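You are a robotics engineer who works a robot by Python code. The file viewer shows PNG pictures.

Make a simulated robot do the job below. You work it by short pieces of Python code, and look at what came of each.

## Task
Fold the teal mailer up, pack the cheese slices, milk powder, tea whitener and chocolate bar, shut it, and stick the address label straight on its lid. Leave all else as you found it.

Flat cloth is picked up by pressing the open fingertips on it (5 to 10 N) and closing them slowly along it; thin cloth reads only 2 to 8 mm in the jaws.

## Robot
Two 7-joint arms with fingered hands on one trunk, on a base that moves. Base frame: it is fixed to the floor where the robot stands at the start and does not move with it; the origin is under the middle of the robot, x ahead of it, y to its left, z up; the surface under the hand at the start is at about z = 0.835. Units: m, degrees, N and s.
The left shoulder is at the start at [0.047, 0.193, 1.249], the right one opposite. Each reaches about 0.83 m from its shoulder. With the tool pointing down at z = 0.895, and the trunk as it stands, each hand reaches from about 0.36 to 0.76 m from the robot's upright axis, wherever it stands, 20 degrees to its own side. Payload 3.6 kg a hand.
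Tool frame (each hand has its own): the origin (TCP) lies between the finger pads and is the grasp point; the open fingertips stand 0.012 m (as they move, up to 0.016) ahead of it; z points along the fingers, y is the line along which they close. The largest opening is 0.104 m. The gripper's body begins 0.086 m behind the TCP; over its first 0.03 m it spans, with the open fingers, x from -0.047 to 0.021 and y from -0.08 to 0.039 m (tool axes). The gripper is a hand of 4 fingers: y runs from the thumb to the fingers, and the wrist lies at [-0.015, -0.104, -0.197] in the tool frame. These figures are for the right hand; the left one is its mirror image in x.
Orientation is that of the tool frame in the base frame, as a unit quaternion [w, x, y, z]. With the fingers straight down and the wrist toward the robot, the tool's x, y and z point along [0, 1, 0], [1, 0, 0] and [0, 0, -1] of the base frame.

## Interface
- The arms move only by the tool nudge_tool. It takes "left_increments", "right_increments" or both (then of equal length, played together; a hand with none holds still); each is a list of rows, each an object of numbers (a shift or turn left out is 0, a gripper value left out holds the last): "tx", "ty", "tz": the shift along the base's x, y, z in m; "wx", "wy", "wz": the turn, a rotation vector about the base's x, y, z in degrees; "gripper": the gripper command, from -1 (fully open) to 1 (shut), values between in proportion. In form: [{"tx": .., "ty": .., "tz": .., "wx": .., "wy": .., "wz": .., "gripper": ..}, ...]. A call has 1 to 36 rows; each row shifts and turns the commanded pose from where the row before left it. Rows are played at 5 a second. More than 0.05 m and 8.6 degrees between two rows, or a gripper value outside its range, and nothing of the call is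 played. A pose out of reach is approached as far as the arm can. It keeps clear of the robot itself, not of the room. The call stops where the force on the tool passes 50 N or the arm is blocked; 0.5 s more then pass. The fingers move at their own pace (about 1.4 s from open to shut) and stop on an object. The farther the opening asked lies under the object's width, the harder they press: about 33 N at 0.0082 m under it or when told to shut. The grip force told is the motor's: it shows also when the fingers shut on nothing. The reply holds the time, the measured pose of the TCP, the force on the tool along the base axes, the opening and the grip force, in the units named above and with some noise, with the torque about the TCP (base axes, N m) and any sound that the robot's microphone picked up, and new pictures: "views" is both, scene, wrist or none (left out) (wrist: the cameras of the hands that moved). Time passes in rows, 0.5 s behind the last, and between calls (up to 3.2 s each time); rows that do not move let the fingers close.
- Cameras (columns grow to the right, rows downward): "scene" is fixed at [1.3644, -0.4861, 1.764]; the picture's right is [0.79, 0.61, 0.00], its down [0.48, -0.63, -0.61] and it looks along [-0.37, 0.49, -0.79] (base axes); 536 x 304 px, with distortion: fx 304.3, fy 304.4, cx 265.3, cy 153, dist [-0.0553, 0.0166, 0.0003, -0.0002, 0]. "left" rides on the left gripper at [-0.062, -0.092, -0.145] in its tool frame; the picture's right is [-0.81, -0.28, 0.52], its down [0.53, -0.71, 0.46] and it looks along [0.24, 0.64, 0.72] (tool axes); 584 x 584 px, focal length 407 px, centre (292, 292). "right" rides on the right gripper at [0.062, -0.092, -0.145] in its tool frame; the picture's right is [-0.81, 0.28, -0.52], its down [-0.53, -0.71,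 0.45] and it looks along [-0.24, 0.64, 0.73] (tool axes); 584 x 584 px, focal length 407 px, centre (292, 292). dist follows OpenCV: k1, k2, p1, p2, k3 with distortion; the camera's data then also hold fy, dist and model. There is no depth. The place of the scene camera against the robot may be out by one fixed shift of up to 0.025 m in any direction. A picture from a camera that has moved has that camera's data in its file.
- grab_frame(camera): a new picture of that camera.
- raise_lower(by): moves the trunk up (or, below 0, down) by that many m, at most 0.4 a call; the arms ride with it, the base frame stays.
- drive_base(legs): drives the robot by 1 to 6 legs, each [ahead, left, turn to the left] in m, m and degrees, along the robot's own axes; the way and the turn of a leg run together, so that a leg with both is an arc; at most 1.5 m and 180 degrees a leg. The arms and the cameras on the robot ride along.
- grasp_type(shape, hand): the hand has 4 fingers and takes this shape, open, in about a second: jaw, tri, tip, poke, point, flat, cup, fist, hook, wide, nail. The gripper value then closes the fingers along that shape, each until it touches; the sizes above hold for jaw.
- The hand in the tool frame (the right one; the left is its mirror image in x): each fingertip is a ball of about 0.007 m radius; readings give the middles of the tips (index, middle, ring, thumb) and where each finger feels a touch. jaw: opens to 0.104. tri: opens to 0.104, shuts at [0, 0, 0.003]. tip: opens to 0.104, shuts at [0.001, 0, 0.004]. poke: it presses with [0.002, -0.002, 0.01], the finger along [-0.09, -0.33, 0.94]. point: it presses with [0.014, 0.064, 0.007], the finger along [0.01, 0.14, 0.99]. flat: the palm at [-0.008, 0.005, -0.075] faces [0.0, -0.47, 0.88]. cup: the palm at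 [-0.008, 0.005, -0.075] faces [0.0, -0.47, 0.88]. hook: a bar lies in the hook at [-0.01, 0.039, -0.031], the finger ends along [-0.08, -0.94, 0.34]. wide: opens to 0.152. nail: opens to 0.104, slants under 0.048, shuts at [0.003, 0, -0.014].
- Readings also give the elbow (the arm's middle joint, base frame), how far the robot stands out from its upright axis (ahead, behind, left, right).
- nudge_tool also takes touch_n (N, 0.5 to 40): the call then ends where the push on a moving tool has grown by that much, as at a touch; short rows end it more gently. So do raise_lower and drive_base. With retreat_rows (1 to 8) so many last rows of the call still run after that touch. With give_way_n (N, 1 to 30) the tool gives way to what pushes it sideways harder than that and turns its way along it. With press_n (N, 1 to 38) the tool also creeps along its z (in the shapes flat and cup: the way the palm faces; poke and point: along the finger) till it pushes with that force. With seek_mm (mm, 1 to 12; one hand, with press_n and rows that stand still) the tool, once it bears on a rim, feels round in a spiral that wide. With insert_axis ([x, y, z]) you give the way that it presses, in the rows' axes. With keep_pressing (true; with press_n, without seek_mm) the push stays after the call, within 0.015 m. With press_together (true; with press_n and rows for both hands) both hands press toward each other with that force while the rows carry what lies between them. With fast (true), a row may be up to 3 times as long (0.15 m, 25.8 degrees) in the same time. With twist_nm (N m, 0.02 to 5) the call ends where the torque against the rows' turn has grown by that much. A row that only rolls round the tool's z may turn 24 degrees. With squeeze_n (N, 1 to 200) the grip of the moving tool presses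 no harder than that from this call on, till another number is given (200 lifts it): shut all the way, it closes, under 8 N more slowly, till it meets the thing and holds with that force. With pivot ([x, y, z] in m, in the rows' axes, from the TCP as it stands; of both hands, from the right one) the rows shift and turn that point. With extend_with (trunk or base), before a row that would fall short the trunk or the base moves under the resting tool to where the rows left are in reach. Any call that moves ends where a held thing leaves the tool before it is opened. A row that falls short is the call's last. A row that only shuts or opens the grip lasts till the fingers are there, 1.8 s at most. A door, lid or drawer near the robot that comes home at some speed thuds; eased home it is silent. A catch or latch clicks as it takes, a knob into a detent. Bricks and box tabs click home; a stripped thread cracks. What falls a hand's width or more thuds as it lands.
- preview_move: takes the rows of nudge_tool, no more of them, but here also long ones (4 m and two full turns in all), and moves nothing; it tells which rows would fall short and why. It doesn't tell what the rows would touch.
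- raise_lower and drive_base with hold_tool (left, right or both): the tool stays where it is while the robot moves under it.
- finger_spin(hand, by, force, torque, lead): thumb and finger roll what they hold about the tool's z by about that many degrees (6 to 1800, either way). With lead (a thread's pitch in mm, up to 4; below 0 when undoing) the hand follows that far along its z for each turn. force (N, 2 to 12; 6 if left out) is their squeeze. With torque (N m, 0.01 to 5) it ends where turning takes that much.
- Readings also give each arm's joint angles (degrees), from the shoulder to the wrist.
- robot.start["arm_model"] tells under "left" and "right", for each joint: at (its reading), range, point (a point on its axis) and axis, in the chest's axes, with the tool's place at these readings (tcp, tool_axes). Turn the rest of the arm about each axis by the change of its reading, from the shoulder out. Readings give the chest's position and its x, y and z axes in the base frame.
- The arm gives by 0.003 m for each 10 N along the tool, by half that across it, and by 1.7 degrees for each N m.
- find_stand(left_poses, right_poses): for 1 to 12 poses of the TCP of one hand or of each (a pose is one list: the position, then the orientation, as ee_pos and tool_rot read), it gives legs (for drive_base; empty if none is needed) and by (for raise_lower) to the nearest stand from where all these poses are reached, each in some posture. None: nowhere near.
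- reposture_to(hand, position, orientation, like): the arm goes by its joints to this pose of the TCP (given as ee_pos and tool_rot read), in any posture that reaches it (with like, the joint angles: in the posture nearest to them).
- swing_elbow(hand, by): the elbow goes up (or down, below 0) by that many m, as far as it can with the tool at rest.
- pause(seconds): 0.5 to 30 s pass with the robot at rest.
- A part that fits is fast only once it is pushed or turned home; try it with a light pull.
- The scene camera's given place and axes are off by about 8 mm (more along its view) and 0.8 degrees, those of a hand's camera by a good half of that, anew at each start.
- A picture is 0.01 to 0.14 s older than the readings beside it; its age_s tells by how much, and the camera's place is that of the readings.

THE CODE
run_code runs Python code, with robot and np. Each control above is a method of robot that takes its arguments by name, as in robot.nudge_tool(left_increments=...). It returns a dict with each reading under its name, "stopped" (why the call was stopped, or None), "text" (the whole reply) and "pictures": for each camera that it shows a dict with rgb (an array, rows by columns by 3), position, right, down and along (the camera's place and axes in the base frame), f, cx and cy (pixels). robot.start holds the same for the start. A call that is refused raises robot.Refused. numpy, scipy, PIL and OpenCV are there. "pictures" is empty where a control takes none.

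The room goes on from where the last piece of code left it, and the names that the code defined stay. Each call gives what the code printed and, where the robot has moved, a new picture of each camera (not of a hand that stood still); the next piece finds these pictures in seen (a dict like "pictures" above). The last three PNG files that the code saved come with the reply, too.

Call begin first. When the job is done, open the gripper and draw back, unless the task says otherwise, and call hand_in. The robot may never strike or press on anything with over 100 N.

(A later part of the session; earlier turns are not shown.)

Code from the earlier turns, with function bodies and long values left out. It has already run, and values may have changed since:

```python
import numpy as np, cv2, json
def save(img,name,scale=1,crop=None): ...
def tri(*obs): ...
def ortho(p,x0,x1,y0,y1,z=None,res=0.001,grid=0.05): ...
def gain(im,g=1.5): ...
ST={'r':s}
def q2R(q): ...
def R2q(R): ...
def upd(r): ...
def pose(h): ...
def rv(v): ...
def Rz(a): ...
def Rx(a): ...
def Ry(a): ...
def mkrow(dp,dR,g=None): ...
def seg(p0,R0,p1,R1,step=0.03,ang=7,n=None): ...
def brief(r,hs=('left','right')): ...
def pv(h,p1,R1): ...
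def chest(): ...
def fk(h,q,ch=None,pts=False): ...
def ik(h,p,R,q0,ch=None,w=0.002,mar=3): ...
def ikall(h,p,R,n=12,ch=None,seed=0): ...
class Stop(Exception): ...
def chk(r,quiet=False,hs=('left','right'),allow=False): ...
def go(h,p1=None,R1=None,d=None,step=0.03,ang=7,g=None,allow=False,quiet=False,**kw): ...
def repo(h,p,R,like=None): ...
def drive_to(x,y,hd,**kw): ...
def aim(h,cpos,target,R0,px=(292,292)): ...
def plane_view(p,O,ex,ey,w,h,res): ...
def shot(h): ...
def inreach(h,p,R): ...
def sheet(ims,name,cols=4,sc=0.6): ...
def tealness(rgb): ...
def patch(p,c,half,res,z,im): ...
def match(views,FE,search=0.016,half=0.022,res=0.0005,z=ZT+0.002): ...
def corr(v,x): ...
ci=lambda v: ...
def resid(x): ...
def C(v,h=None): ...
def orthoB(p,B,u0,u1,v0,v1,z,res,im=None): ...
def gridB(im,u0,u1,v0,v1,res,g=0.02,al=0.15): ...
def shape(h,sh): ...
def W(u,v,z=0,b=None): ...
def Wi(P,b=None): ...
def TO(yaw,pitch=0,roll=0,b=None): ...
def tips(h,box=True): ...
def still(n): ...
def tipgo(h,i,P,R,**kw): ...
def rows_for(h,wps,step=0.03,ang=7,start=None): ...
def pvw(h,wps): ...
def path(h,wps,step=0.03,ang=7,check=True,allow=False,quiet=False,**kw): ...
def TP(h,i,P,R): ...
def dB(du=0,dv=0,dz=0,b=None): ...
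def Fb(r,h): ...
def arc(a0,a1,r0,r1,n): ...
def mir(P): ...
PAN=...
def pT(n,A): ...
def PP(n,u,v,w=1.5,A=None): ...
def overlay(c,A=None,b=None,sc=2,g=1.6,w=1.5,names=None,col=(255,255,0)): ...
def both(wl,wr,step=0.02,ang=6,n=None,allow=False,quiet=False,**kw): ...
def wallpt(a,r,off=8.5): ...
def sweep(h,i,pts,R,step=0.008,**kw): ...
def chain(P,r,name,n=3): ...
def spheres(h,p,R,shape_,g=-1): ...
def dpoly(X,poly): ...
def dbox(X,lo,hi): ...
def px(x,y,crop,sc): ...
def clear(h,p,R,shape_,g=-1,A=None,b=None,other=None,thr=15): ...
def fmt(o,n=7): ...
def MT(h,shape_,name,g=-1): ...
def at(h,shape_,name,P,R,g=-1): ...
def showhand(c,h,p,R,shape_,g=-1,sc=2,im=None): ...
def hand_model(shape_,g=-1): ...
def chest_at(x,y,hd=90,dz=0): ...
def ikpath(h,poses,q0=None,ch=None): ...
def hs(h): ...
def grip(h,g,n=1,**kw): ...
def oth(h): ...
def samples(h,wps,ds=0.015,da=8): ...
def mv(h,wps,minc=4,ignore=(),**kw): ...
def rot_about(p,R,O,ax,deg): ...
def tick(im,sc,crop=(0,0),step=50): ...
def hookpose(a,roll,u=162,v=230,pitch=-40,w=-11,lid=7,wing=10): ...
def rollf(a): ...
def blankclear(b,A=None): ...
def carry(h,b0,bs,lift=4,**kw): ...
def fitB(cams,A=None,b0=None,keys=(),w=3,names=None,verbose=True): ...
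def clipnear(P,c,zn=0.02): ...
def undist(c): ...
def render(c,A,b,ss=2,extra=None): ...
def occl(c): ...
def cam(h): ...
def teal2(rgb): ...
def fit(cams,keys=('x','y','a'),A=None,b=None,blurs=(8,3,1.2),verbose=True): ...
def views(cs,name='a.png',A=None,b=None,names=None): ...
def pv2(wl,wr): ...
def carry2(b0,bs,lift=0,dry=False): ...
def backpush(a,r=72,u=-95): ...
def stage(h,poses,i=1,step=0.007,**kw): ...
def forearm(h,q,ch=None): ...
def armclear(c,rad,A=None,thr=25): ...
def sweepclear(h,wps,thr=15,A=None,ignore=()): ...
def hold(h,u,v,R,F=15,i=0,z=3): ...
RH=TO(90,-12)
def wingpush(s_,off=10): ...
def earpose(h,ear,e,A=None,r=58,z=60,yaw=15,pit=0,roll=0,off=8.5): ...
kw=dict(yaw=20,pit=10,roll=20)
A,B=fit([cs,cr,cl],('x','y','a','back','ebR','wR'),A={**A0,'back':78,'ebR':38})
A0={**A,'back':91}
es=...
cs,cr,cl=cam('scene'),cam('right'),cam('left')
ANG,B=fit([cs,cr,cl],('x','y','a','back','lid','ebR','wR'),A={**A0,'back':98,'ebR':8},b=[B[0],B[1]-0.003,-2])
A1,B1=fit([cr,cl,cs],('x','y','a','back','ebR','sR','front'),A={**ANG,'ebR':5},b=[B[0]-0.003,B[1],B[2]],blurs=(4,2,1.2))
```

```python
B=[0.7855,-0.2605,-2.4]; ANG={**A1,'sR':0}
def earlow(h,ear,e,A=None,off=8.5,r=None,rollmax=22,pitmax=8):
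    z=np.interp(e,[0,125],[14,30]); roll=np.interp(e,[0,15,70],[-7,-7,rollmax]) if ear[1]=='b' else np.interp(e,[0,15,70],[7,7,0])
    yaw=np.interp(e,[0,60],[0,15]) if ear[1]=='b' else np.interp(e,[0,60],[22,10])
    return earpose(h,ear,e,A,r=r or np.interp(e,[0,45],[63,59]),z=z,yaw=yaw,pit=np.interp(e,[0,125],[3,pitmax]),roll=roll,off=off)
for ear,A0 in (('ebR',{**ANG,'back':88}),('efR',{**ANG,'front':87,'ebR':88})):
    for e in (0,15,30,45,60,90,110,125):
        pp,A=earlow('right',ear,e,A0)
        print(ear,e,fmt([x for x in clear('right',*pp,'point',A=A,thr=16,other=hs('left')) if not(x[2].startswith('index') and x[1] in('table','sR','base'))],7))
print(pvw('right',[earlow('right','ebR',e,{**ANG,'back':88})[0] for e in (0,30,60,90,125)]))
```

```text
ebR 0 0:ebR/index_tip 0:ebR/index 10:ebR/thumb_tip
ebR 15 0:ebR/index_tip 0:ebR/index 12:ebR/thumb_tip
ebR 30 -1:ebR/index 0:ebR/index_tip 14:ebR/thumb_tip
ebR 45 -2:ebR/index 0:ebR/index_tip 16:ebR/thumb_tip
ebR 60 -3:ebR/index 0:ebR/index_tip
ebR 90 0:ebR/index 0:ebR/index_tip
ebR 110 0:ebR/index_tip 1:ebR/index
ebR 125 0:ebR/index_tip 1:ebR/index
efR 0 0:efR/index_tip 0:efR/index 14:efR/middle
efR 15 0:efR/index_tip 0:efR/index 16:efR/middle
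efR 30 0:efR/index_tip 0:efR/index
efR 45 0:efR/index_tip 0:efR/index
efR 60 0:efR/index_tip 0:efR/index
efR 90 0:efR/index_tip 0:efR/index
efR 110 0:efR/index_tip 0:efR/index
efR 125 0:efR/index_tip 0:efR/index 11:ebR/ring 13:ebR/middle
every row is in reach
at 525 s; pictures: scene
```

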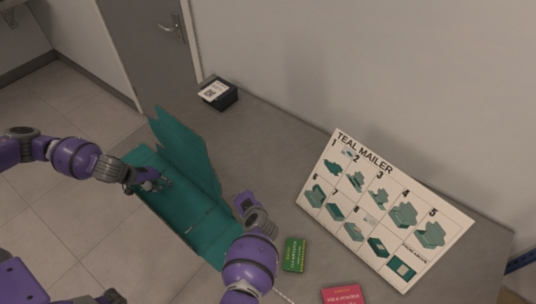

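```python
import inspect
print(B,ANG)
print(PAN)
print(tips('right'),tips('left'))
cs=[cam('right'),cam('left'),cam('scene')]
views(cs,'v.png',ANG,B)
```

```text
[0.7855, -0.2605, -2.4] {'front': 84.4, 'back': 86.4, 'wR': 20.2, 'lid': 0.3, 'efL': 0.0, 'efR': 0.0, 'ebR': 3.9, 'sR': 0}
{'base': (None, None, None, [(-129, -81), (129, -81), (129, 81), (-129, 81)]), 'front': ('base', (0, -81.5), (-1, 0), [(-126, -81.5), (-126, -162.5), (-11, -162.5), (-8, -155), (0, -151.5), (8, -155), (11, -162.5), (126, -162.5), (126, -81.5)]), 'back': ('base', (0, 81.5), (1, 0), [(-126, 81.5), (-126, 164), (126, 164), (126, 81.5)]), 'lid': ('back', (0, 164), (1, 0), [(-118, 164), (-118, 324), (118, 324), (118, 164)]), 'tuck': ('lid', (0, 324), (1, 0), [(-113, 324), (-113, 385), (-108, 396), (-98, 400), (98, 400), (108, 396), (113, 385), (113, 324)]), 'efR': ('front', (126, 0), (0, -1), [(126, -84), (204, -84), (204, -144), (179, -157), (126, -160)]), 'ebR': ('back', (126, 0), (0, -1), [(126, 85), (204, 85), (204, 145), (179, 158), (126, 161)]), 'wR': ('lid', (118, 0), (0, -1), [(118, 166), (135, 170), (155, 184), (172, 205), (189, 233), (189, 292), (118, 317)]), 'sR': ('base', (129, 0), (0, -1), [(129, -83), (211, -83), (211, 83), (129, 83)]), 'tR': ('sR', (211, 0), (0, -1), [(211, -79), (217, -79), (217, 79), (211, 79)]), 'iR': ('tR', (217, 0), (0, -1), [(217, -78), (295, -76), (295, -56), (299, -55), (299, -30), (295, -29), (295, 29), (299, 30), (299, 55), (295, 56), (295, 76), (217, 78)]), 'slotAR': ('base', (0, 0), (1, 0), [(120, 27), (125, 27), (125, 60), (120, 60)]), 'slotBR': ('base', (0, 0), (1, 0), [(120, -27), (125, -27), (125, -60), (120, -60)]), 'efL': ('front', (-126, 0), (0, 1), [(-126, -84), (-204, -84), (-204, -144), (-179, -157), (-126, -160)]), 'ebL': ('back', (-126, 0),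 (0, 1), [(-126, 85), (-204, 85), (-204, 145), (-179, 158), (-126, 161)]), 'wL': ('lid', (-118, 0), (0, 1), [(-118, 166), (-135, 170), (-155, 184), (-172, 205), (-189, 233), (-189, 292), (-118, 317)]), 'sL': ('base', (-129, 0), (0, 1), [(-129, -83), (-211, -83), (-211, 83), (-129, 83)]), 'tL': ('sL', (-211, 0), (0, 1), [(-211, -79), (-217, -79), (-217, 79), (-211, 79)]), 'iL': ('tL', (-217, 0), (0, 1), [(-217, -78), (-295, -76), (-295, -56), (-299, -55), (-299, -30), (-295, -29), (-295, 29), (-299, 30), (-299, 55), (-295, 56), (-295, 76), (-217, 78)]), 'slotAL': ('base', (0, 0), (1, 0), [(-120, 27), (-125, 27), (-125, 60), (-120, 60)]), 'slotBL': ('base', (0, 0), (1, 0), [(-120, -27), (-125, -27), (-125, -60), (-120, -60)])}
[[180.9 123.6  53.8]
 [258.3 108.3 103.5]
 [264.1 118.7 113.7]
 [211.8 102.8  71.3]] [[-52.7  23.4   7.5]
 [-73.6 -37.3  76. ]
 [-88.9 -39.2  81.5]
 [-47.2  -4.3  40.6]]
at 525 s; pictures: v.png
```

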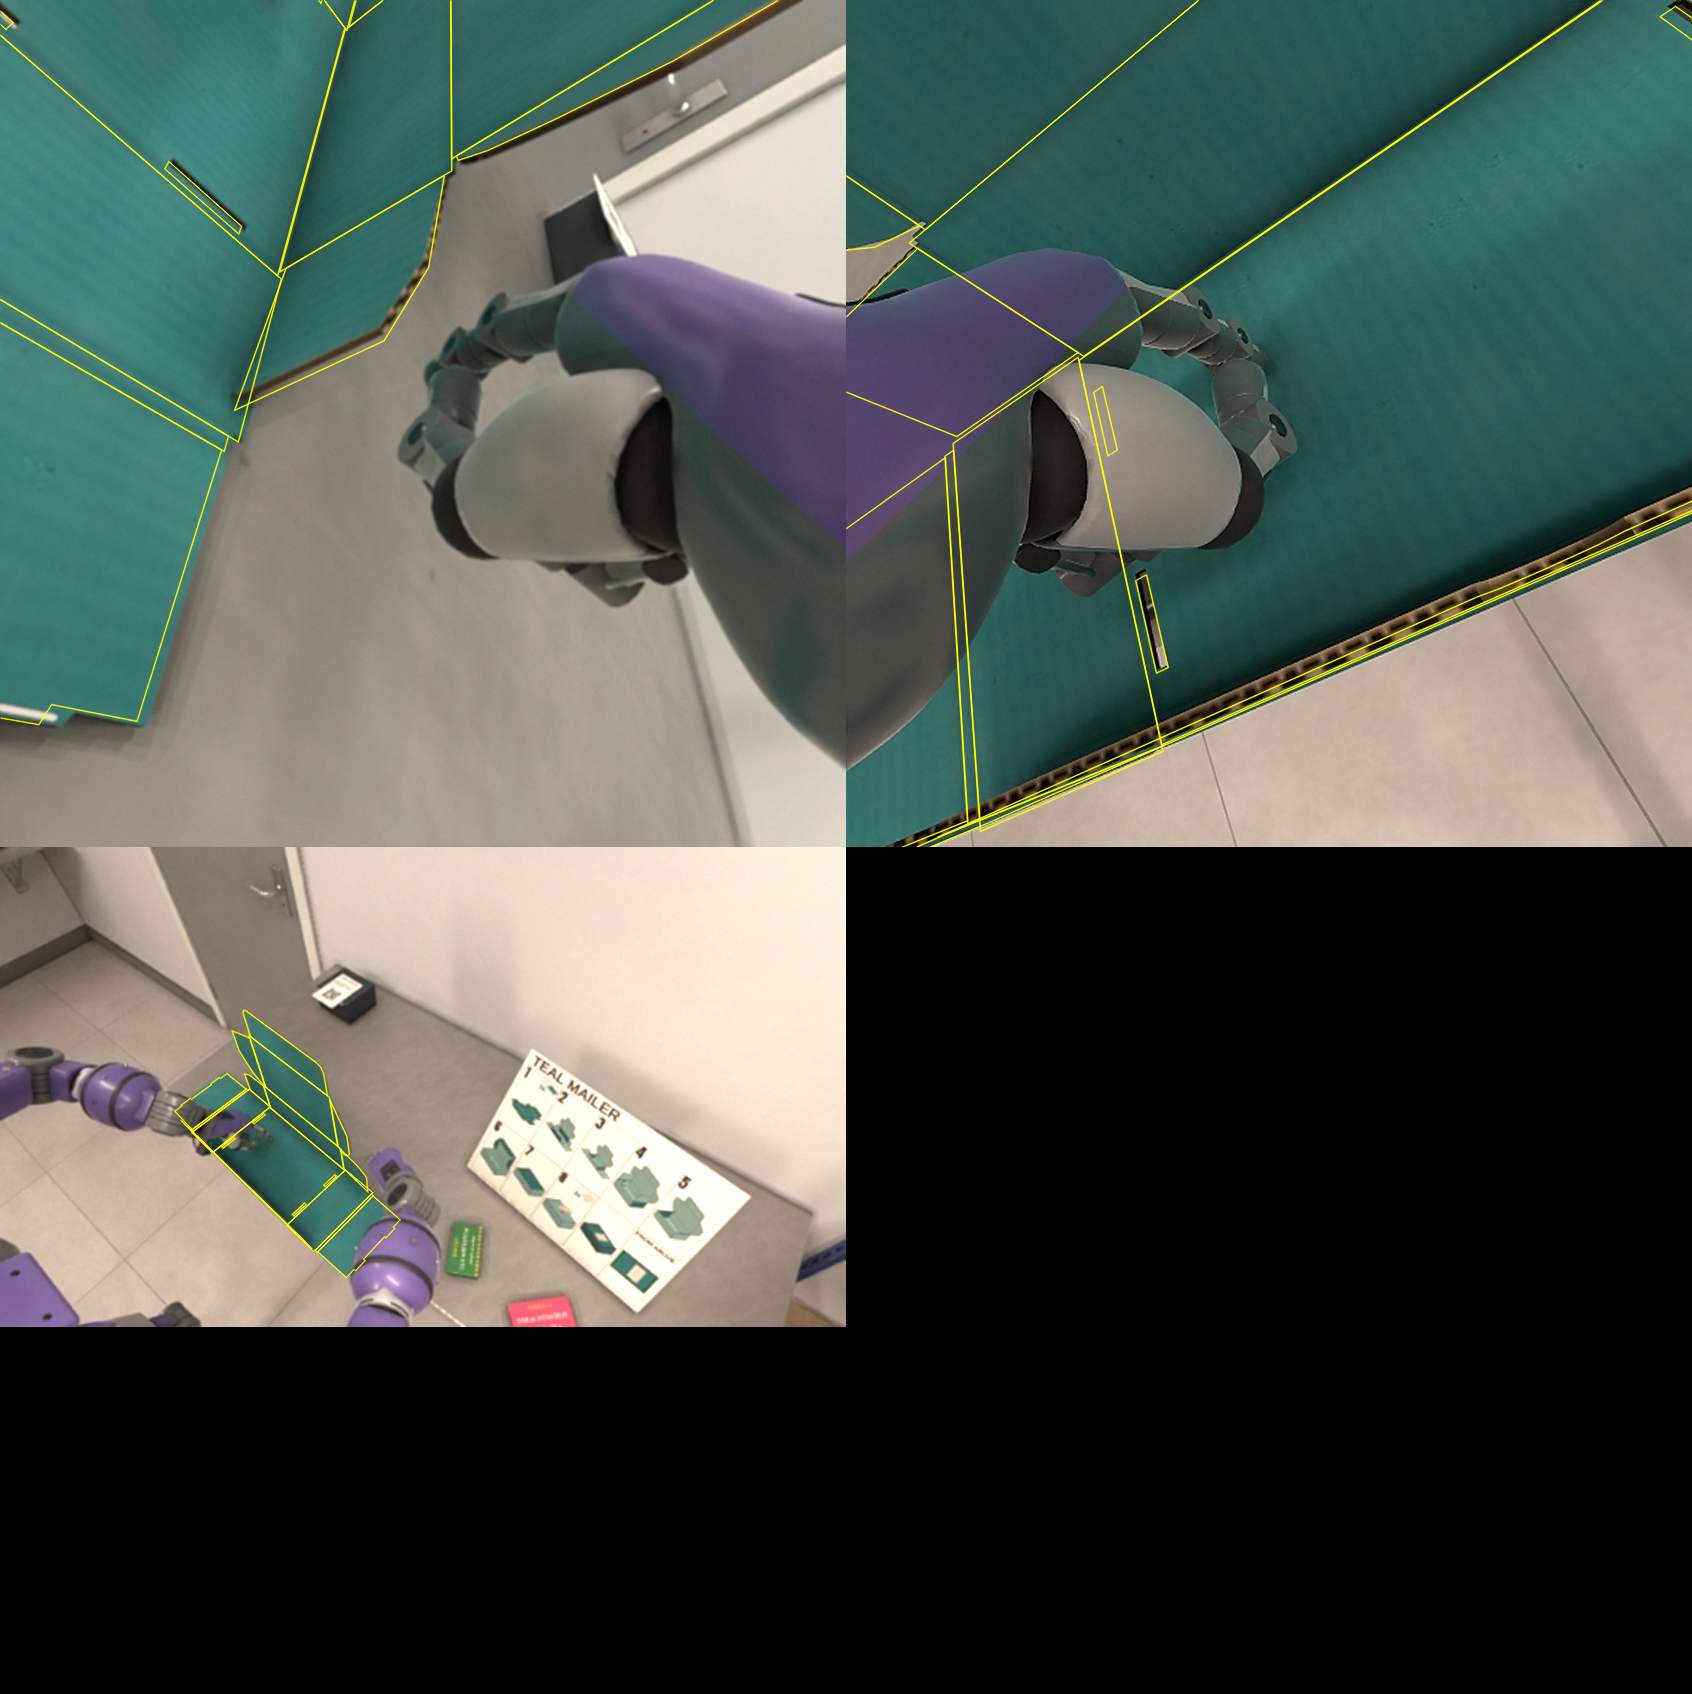

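```python
A88={**ANG,'back':88}
p0,_=earlow('right','ebR',0,A88,off=20)
mv('right',[p0],step=0.015)
print(tips('right')[0])
for es in [[0,5,10],[15,20,25,30]]:
    r=stage('right',[earlow('right','ebR',e,A88)[0] for e in es],i=0)
    if np.linalg.norm(Fb(r,'right'))>4.5: break
views([cam('right'),cam('left')],'v.png',{**A88,'ebR':es[-1]},B)
```

```text
right clear: 6:table/index_tip 14:sR/index_tip 15:ebR/index_tip
[189.4 105.4  18. ]
[185.8  79.2  14. ] [ 0.3  0.3 -0.2] [] other [-0.4  0.1 15.6]
[183.5  60.3  19.8] [-0.1  1.  -0.2] [0] other [-0.1  1.1 15.3]
at 531 s; pictures: scene, right, v.png
```

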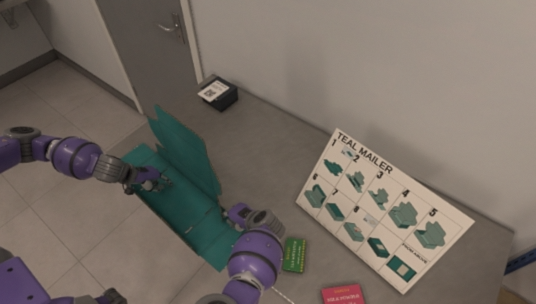

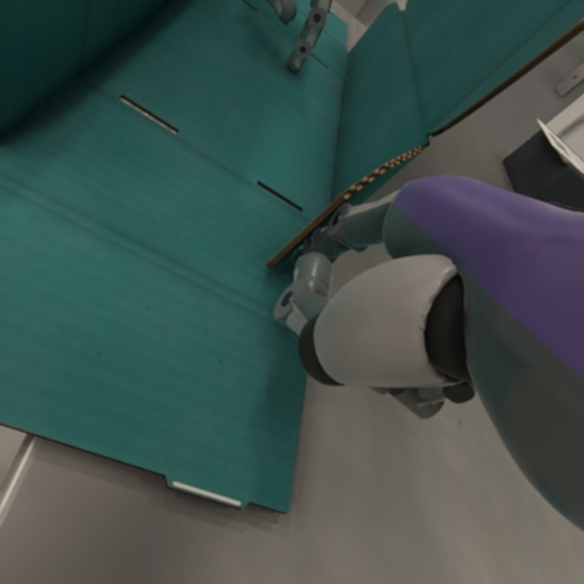

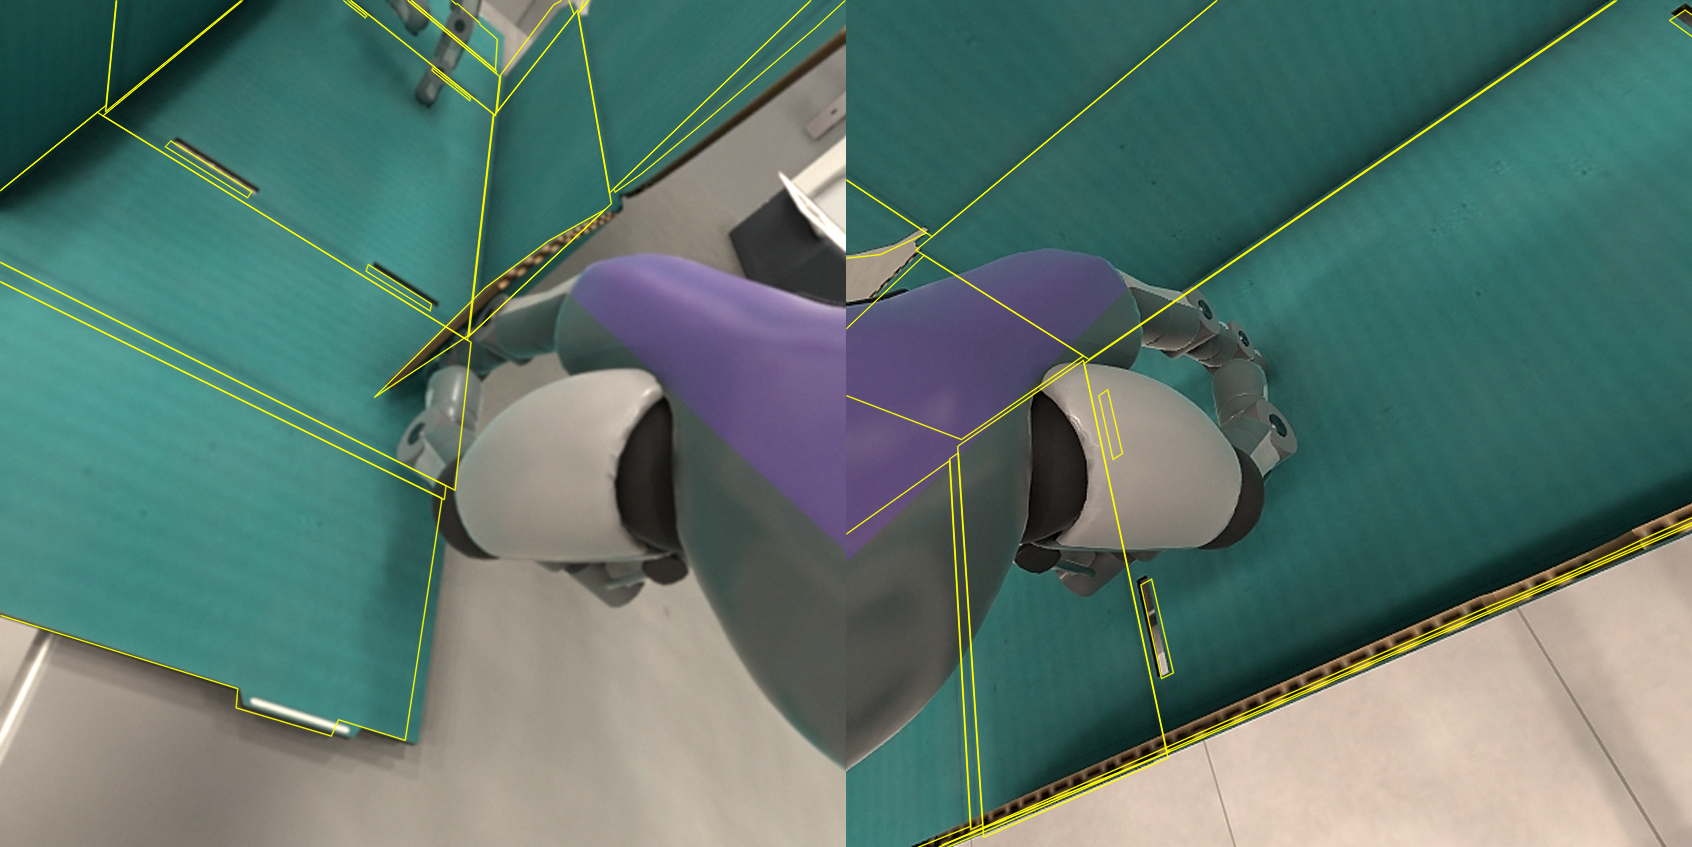

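```python
for es in [[36,42,48,55],[62,70,78,85],[92,100,108],[114,120,126]]:
    r=stage('right',[earlow('right','ebR',e,A88)[0] for e in es],i=0)
    if np.linalg.norm(Fb(r,'right'))>4.5: break
views([cam('right'),cam('left')],'v.png',{**A88,'ebR':es[-1]},B)
```

```text
[165.2  39.2  19.6] [0.8 0.2 0.5] [0] other [ 0.   0.9 15.9]
[139.7  22.4  29.5] [ 0.7  0.1 -0.1] [0] other [-0.4  1.7 15.7]
[112.1  22.1  30.3] [ 0.8  0.2 -0.1] [0] other [ 0.   0.7 16. ]
[97.9 31.5 32. ] [ 0.7 -0.4  0.3] [0] other [-0.3  0.6 15.9]
at 541 s; pictures: scene, right, v.png
```

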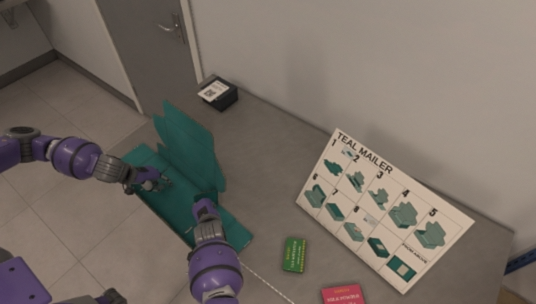

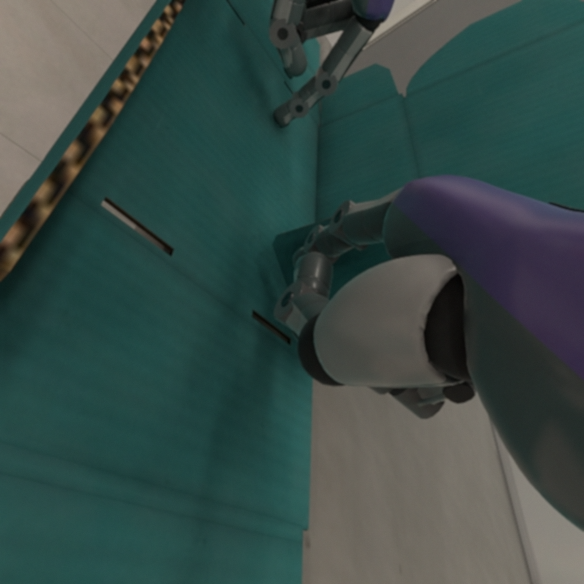

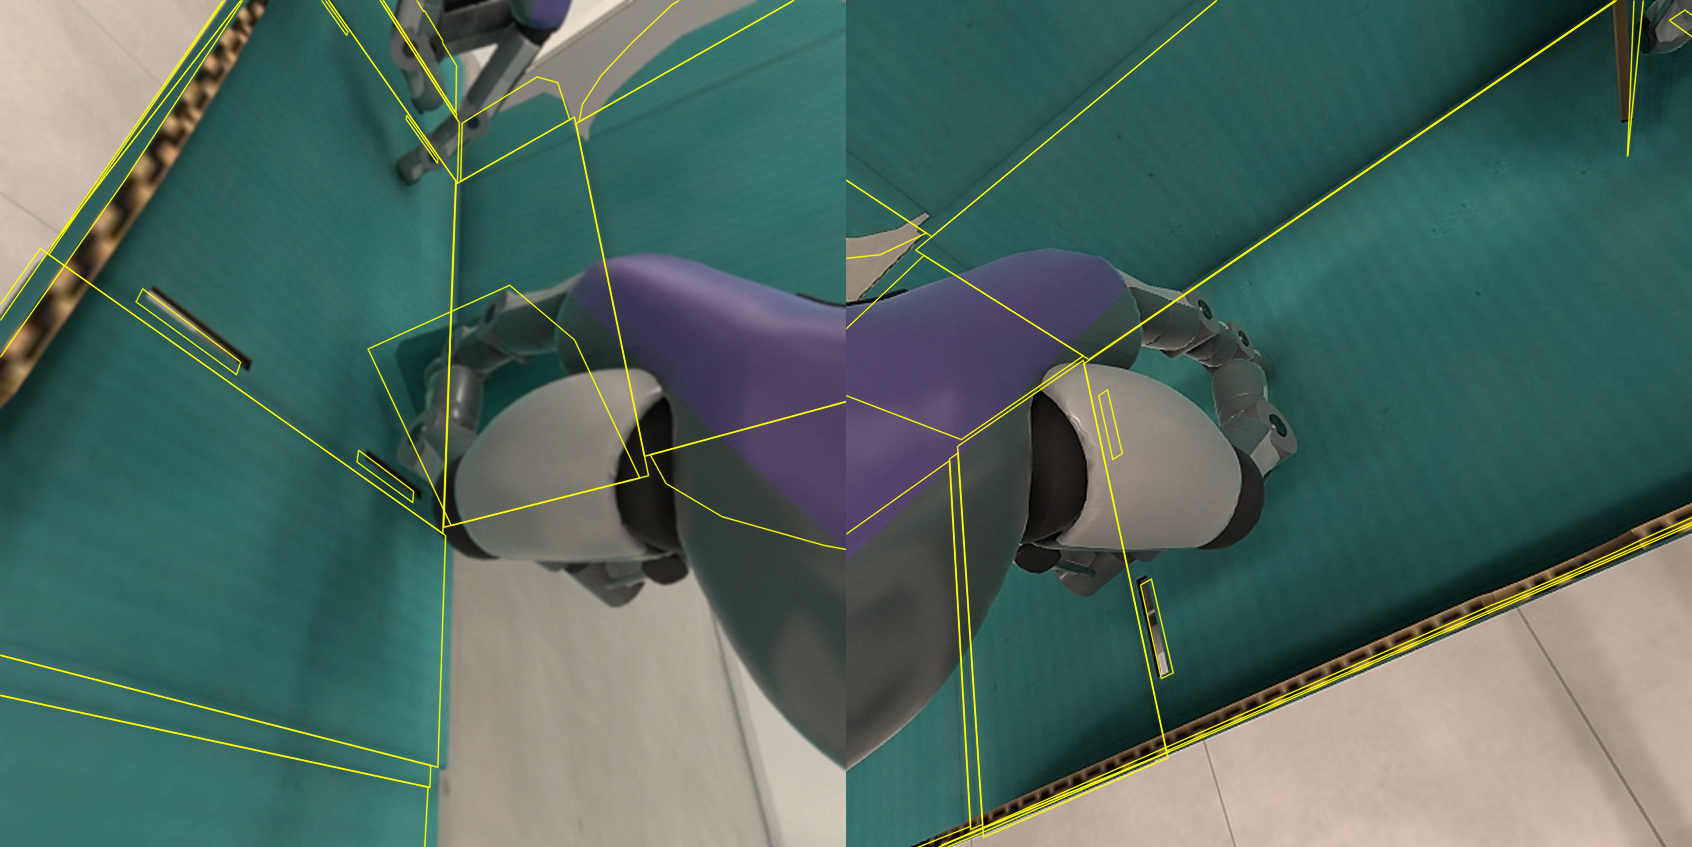

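```python
robot.pause(seconds=2)
r=stage('right',[earlow('right','ebR',e,A88)[0] for e in [120,110,100,90,80,70,60]],i=0)
cs=[cam('right'),cam('left')]
A,b=fit(cs,['back','ebR','front'],{**ANG,'back':82,'ebR':90},B)
views(cs,'v.png',A,b)
```

```text
[164.5  34.3  22.2] [-0.4 -0.1 -0. ] [] other [-0.1  0.8 16. ]
fit [ 0.7855 -0.2605 -2.4   ] {'front': 84.4, 'back': 78.2, 'wR': 20.2, 'lid': 0.3, 'efL': 0.0, 'efR': 0.0, 'ebR': 92.9, 'sR': 0.0}
at 547 s; pictures: scene, right, v.png
```

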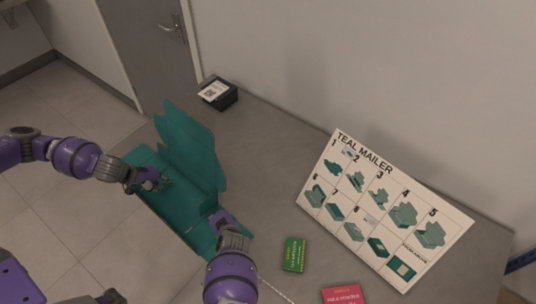

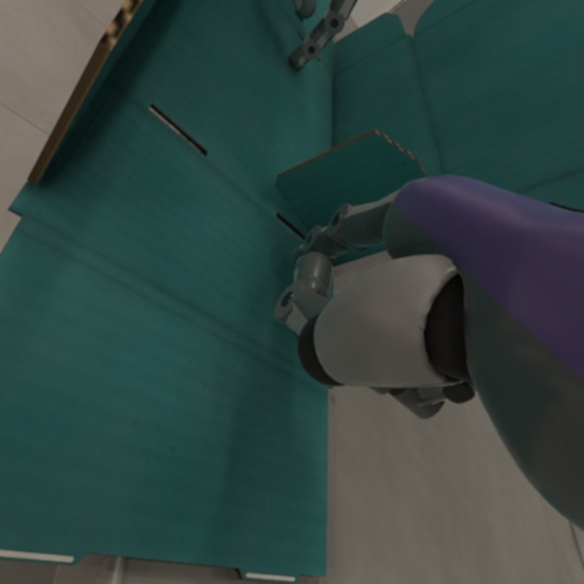

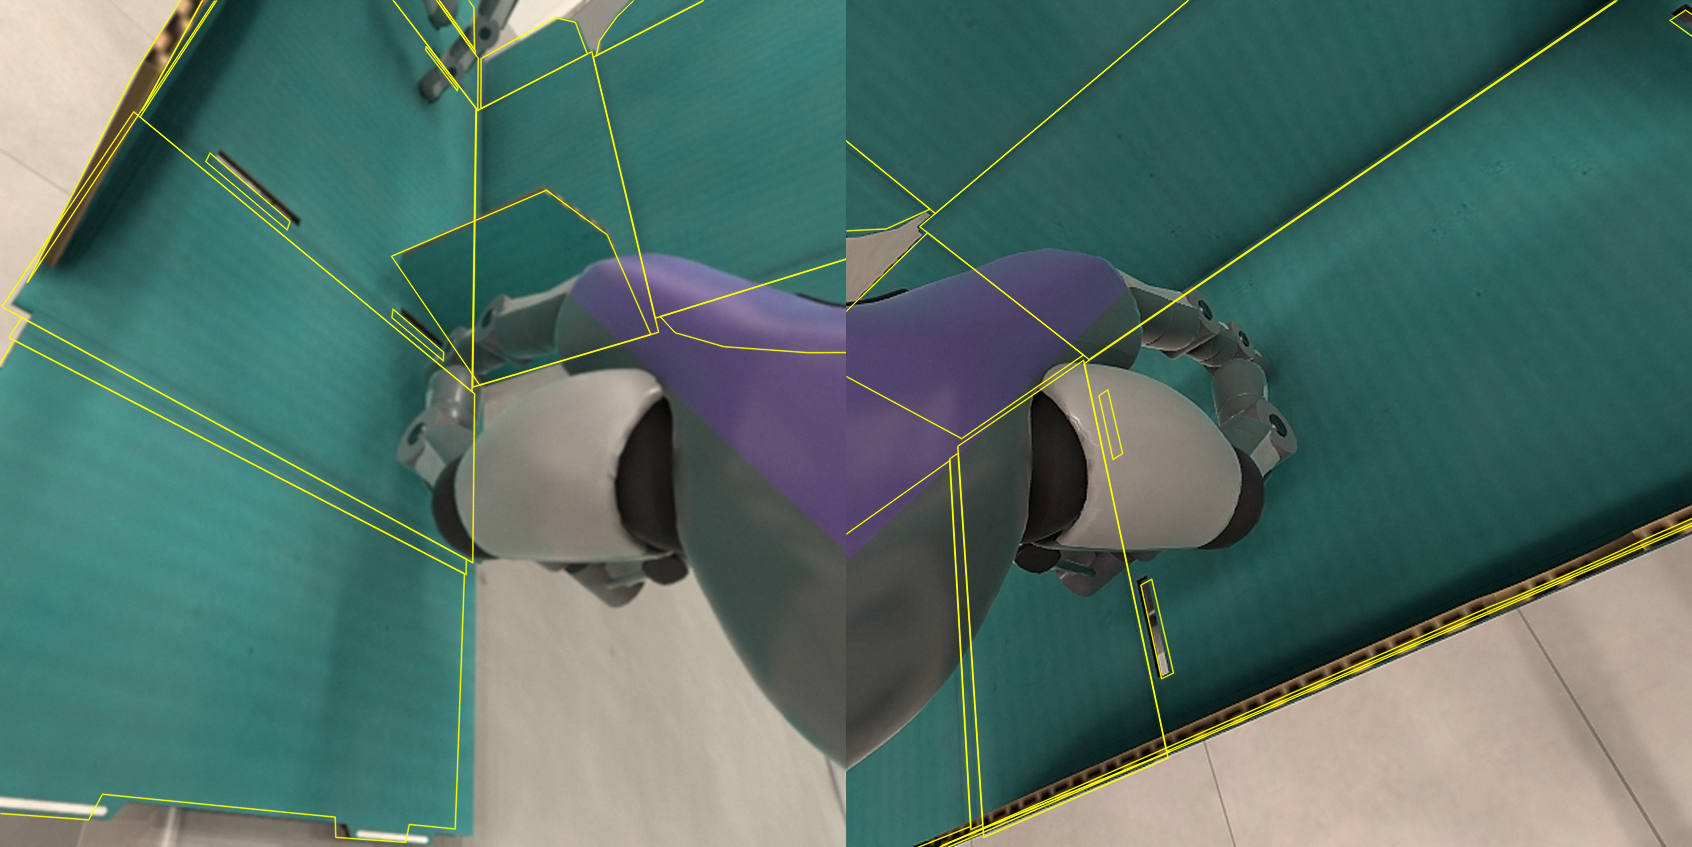

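```python
ANG.update(back=78.2,ebR=92.9)
Af={**ANG,'front':85}
for e in [0,15,30,45,60,75,90,105,126]:
    (p,R),A=earlow('right','efR',e,Af)
    print(e,np.round(Wi(p)),fmt(clear('right',p,R,'point',-1,A,other=hs('left'),thr=18)))
pa,_=earlow('right','efR',0,Af,off=24)
p,R=pose('right')
up1=(p+dB(25,0,0)+[0,0,0.10],R)
up2=(pa[0]+[0,0,0.105],pa[1])
wps=[up1,up2,pa]
print(fmt(sweepclear('right',wps,25)))
print(pvw('right',wps+[earlow('right','efR',e,Af)[0] for e in [0,30,60,90,126]]))
```

```text
0 [ 252. -101.   12.] 0:efR/index_tip 0:efR/index 6:sR/index_tip 10:sR/index 14:efR/middle
15 [251. -82.  14.] 0:efR/index_tip 0:efR/index 7:sR/index_tip 11:sR/index 16:efR/middle
30 [246. -63.  16.] 0:efR/index_tip 0:efR/index 10:sR/index_tip 14:sR/index
45 [237. -48.  18.] 0:efR/index_tip 0:efR/index 13:sR/index_tip 17:sR/index
60 [226. -33.  20.] 0:efR/index_tip 0:efR/index 16:sR/index_tip
75 [213. -26.  22.] 0:efR/index_tip 0:efR/index
90 [198. -22.  23.] 0:efR/index_tip 0:efR/index
105 [182. -22.  25.] 0:efR/index_tip 0:efR/index
126 [161. -28.  26.] 0:efR/index_tip 1:efR/index
Traceback (most recent call last):
  File "code90", line 8, in <module>
    up1=(p+dB(25,0,0)+[0,0,0.10],R)
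         ~^~~~~~~~~~~
TypeError: unsupported operand type(s) for +: 'float' and 'dict'
at 547 s; pictures: none, as the robot has not moved
```

```python
def vB(du=0,dv=0,dz=0,b=None): return Rz((b or B)[2])@np.array([du,dv,dz])/1000
p,R=pose('right')
up1=(p+vB(25,-5,90),R)
up2=(pa[0]+[0,0,0.095],pa[1])
wps=[up1,up2,pa]
print(fmt(sweepclear('right',wps,25)))
print(pvw('right',wps+[earlow('right','efR',e,Af)[0] for e in [0,30,60,90,126]]))
```

```text
10:efR/index_tip 17:sR/index_tip
every row is in reach
at 547 s; pictures: scene
```

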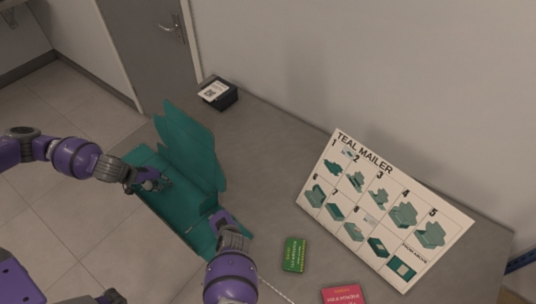

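```python
mv('right',wps,step=0.025)
print(tips('right')[0])
for es in [[0,5,10],[15,20,25,30],[36,42,48,55],[62,70,78,85],[92,100,108],[114,120,126]]:
    r=stage('right',[earlow('right','efR',e,Af)[0] for e in es],i=0)
    if np.linalg.norm(Fb(r,'right'))>4.5: break
views([cam('right'),cam('left')],'v.png',{**Af,'efR':es[-1]},B)
```

```text
right clear: 10:efR/index_tip 17:sR/index_tip
[ 187.  -107.2   13.3]
[189.3 -77.7  14.8] [-0.4 -0.9 -0.3] [0] other [ 0.2  0.7 15.6]
[181.9 -60.9  19.6] [ 0.7 -1.  -0.2] [0] other [-0.   0.6 15.8]
[167.8 -36.4  25. ] [ 0.6 -0.4  0.4] [0] other [-0.1  0.6 15.3]
[138.8 -28.9  32.7] [ 0.7 -0.2  0.2] [0] other [ 0.2  1.1 15.4]
[117.6 -22.1  32.2] [ 0.8 -0.3 -0.2] [0] other [-0.1  1.1 15.6]
[ 96.1 -30.3  35.9] [0.7 0.4 0.1] [0] other [-0.2  0.4 15.9]
at 564 s; pictures: scene, right, v.png
```

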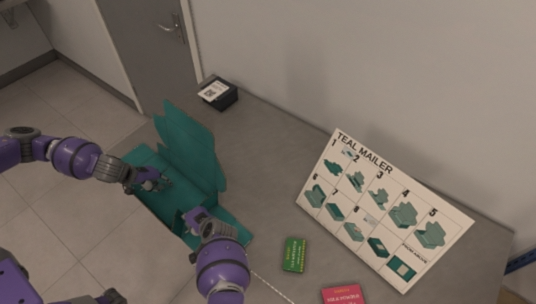

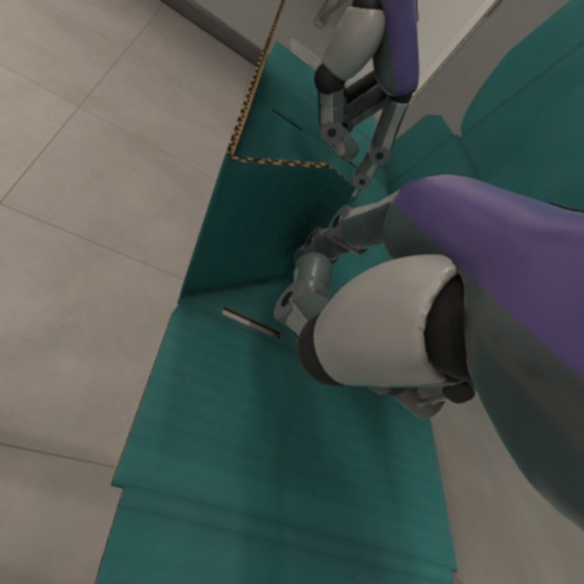

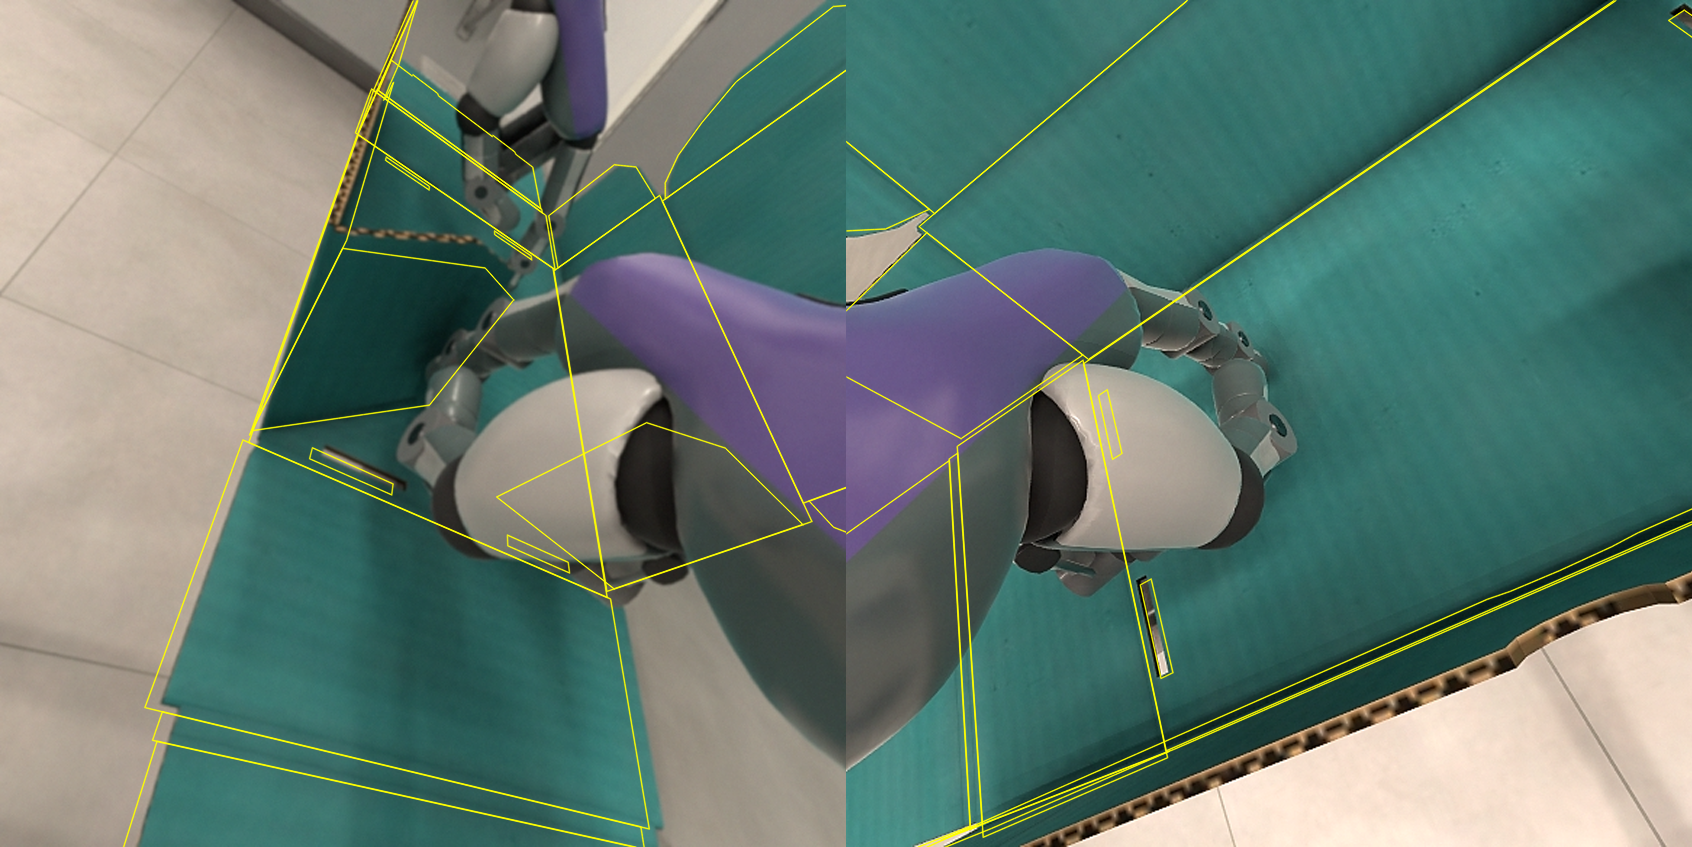

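```python
robot.pause(seconds=2)
r=stage('right',[earlow('right','efR',e,Af)[0] for e in [120,110,100,90,80,70,60]],i=0)
go('right',d=vB(15,0,70),quiet=True)
cs=[cam('right'),cam('left')]
A,b=fit(cs,['back','ebR','front','efR'],{**ANG,'front':82,'efR':92},B)
A,b=fit(cs,['x','y','a','back','ebR','front','efR'],A,b,blurs=(3,1.2))
views(cs,'v.png',A,b)
```

```text
[161.7 -38.3  23.6] [ 0.2  0.2 -0.3] [] other [ 0.3  0.5 16.2]
fit [ 0.7855 -0.2605 -2.4   ] {'front': 77.9, 'back': 79.9, 'wR': 20.2, 'lid': 0.3, 'efL': 0.0, 'efR': 97.6, 'ebR': 92.1, 'sR': 0.0}
fit [ 0.7853 -0.2592 -2.2883] {'front': 77.4, 'back': 79.8, 'wR': 20.2, 'lid': 0.3, 'efL': 0.0, 'efR': 96.9, 'ebR': 93.5, 'sR': 0.0}
at 570 s; pictures: scene, right, v.png
```

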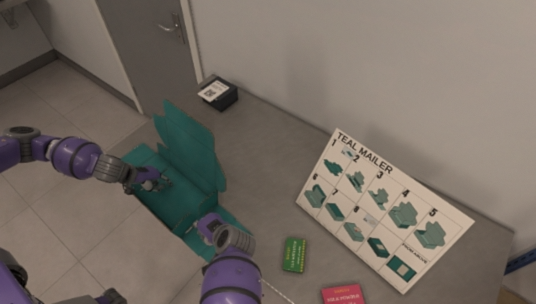

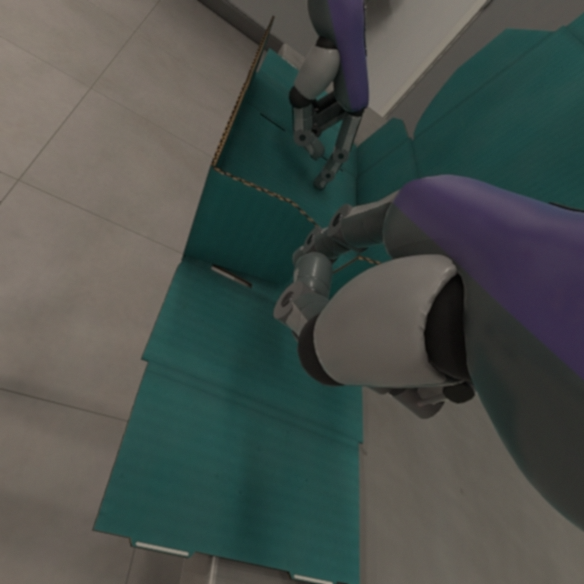

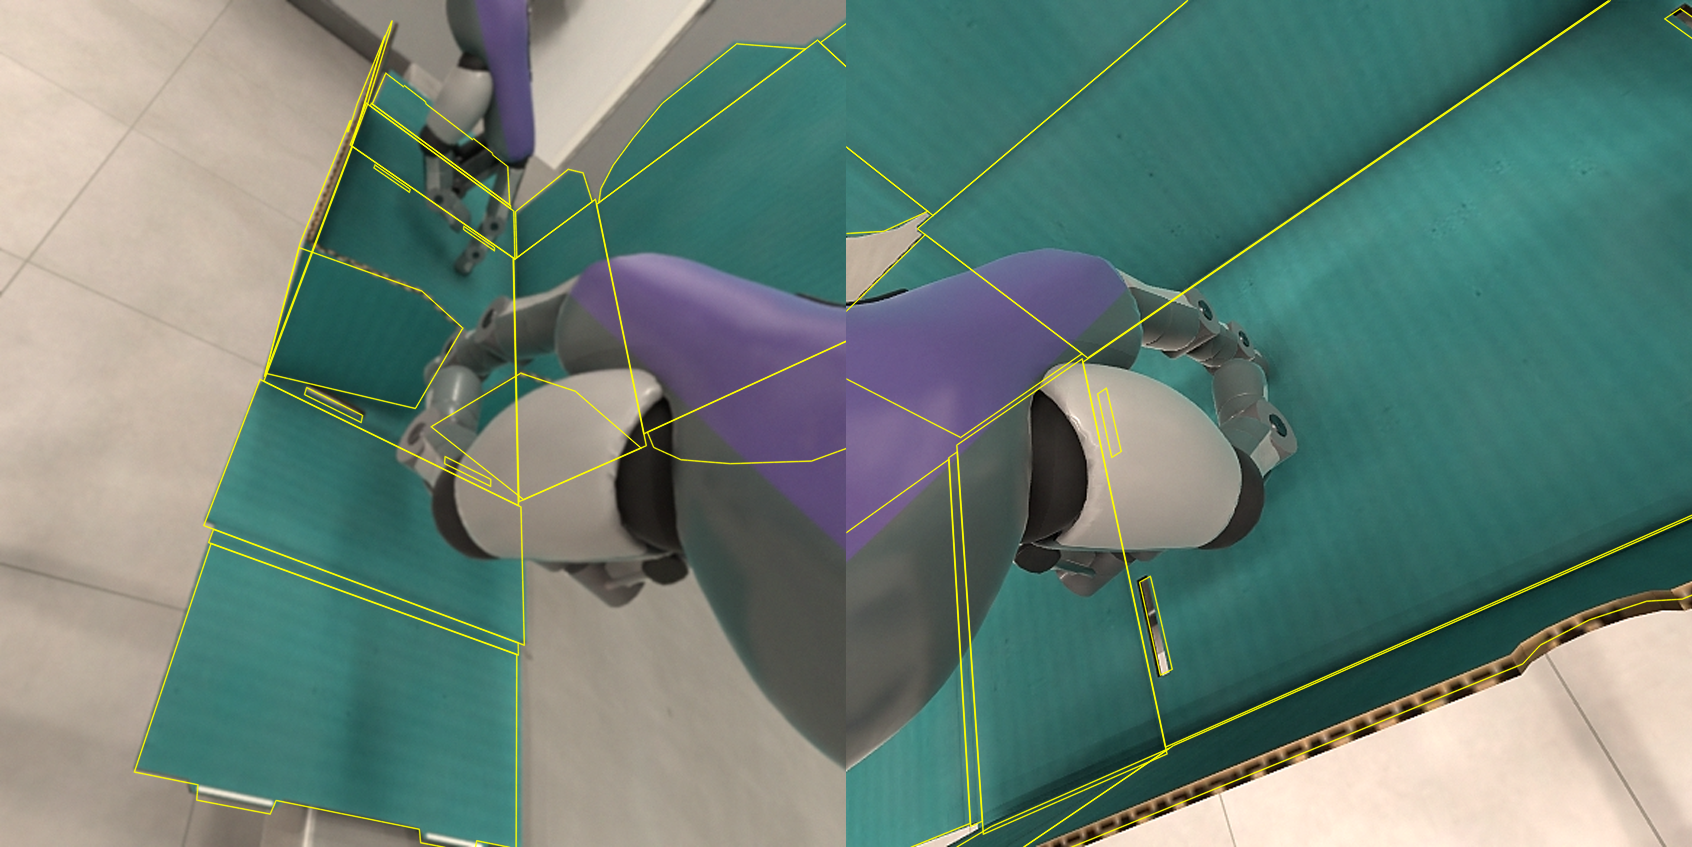

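```python
ANG.update(front=77.4,back=79.8,efR=96.9,ebR=93.5); B=[0.7853,-0.2595,-2.3]
print(pose('left')[0],np.round(ST['r']['left_joint angles']),np.round(ST['r']['right_joint angles']))
Ab={**ANG,'back':84}
pa,_=earlow('left','ebL',0,Ab,off=26)
p,R=pose('left')
wl=[(p+vB(0,0,110),R),(pa[0]+[0,0,0.10]+vB(-45,-40,0),pa[1]),(pa[0]+vB(-45,0,10),pa[1]),pa]
print(fmt(sweepclear('left',wl,30)))
print(pvw('left',wl))
for e in [0,15,30,45,60,75,90,105,126]:
    (p,R),A=earlow('left','ebL',e,Ab)
    print(e,np.round(Wi(p)),fmt(clear('left',p,R,'point',-1,A,other=(*at('right','point','index',W(55,20,10),RH),'point',-1),thr=22)))
print(fmt(clear('right',*at('right','point','index',W(55,20,10),RH),'point',-1,thr=30)))
```

```text
[ 0.7208 -0.2955  0.8548] [ 68.  40. -77. 116.  30. -81.  75.] [  97.   72. -100.  108.  118.  -41.  -63.]
4:table/index_tip 12:wL/palm 13:base/index_tip 15:ebL/index 19:sL/index_tip 25:tL/index_tip 26:iL/index_tip
left hand would fall short: row 16, 17 (row 16: the arm is stretched; short by 0.044 m and 0.0 degrees; the last pose is in reach with the trunk moved by -0.1 m; with extend_with the robot looks for a place from which the rows are in reach)
0 [-251.  105.    8.] 0:ebL/index 0:ebL/index_tip 6:sL/index_tip 6:table/index_tip 10:ebL/thumb_tip 10:sL/index 11:table/index
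15 [-250.   85.   11.] 0:ebL/index 0:ebL/index_tip 7:sL/index_tip 10:table/index_tip 11:sL/index 12:ebL/thumb_tip 14:table/index
30 [-246.   66.   16.] -2:ebL/index 0:ebL/index_tip 10:sL/index_tip 13:ebL/thumb_tip 13:table/index_tip 15:sL/index 18:table/index
45 [-237.   50.   20.] -3:ebL/index 0:ebL/index_tip 13:sL/index_tip 15:ebL/thumb_tip 16:table/index_tip 18:sL/index 21:table/index
60 [-226.   36.   25.] -4:ebL/index 0:ebL/index_tip 16:sL/index_tip 19:ebL/thumb_tip 19:table/index_tip 21:sL/index
75 [-213.   28.   28.] -2:ebL/index 0:ebL/index_tip 19:sL/index_tip
90 [-198.   25.   30.] 0:ebL/index 0:ebL/index_tip 22:sL/index_tip
105 [-182.   25.   32.] 0:ebL/index_tip 1:ebL/index
126 [-162.   32.   33.] 0:ebL/index_tip 1:ebL/index
0:base/index_tip 3:table/index_tip 4:base/index 7:table/index 8:efR/ring 12:ebR/palm 13:efR/ring_tip
at 570 s; pictures: scene
```

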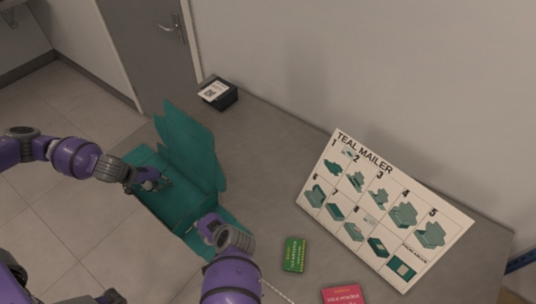

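```python
p,R=pose('left')
go('left',d=vB(0,0,15),step=0.005,quiet=True)
mv('left',[(p+vB(0,0,110),R),(p+vB(-90,0,130),R)])
p,R=pose('right'); mv('right',[(p+vB(0,0,40),R)])
drive_to(0.76,-0.715,90)
print(tips('left')[0],tips('right')[0])
cs=[cam('right'),cam('left')]
A,b=fit(cs,['x','y','a','back','ebR','front','efR'],ANG,B,blurs=(3,1.2))
views(cs,'v.png',A,b)
```

```text
left clear: 15:base/index_tip 18:table/index_tip
right clear: 
base [0.7549, -0.7102, 90.5] [0.499, 0.26, 0.514, 0.551]
[-196.2   28.   136.6] [124.1 -31.  136.8]
fit [ 0.7851 -0.2575 -2.5502] {'front': 77.6, 'back': 80.9, 'wR': 20.2, 'lid': 0.3, 'efL': 0.0, 'efR': 95.3, 'ebR': 93.4, 'sR': 0.0}
at 576 s; pictures: scene, right, left, v.png
```

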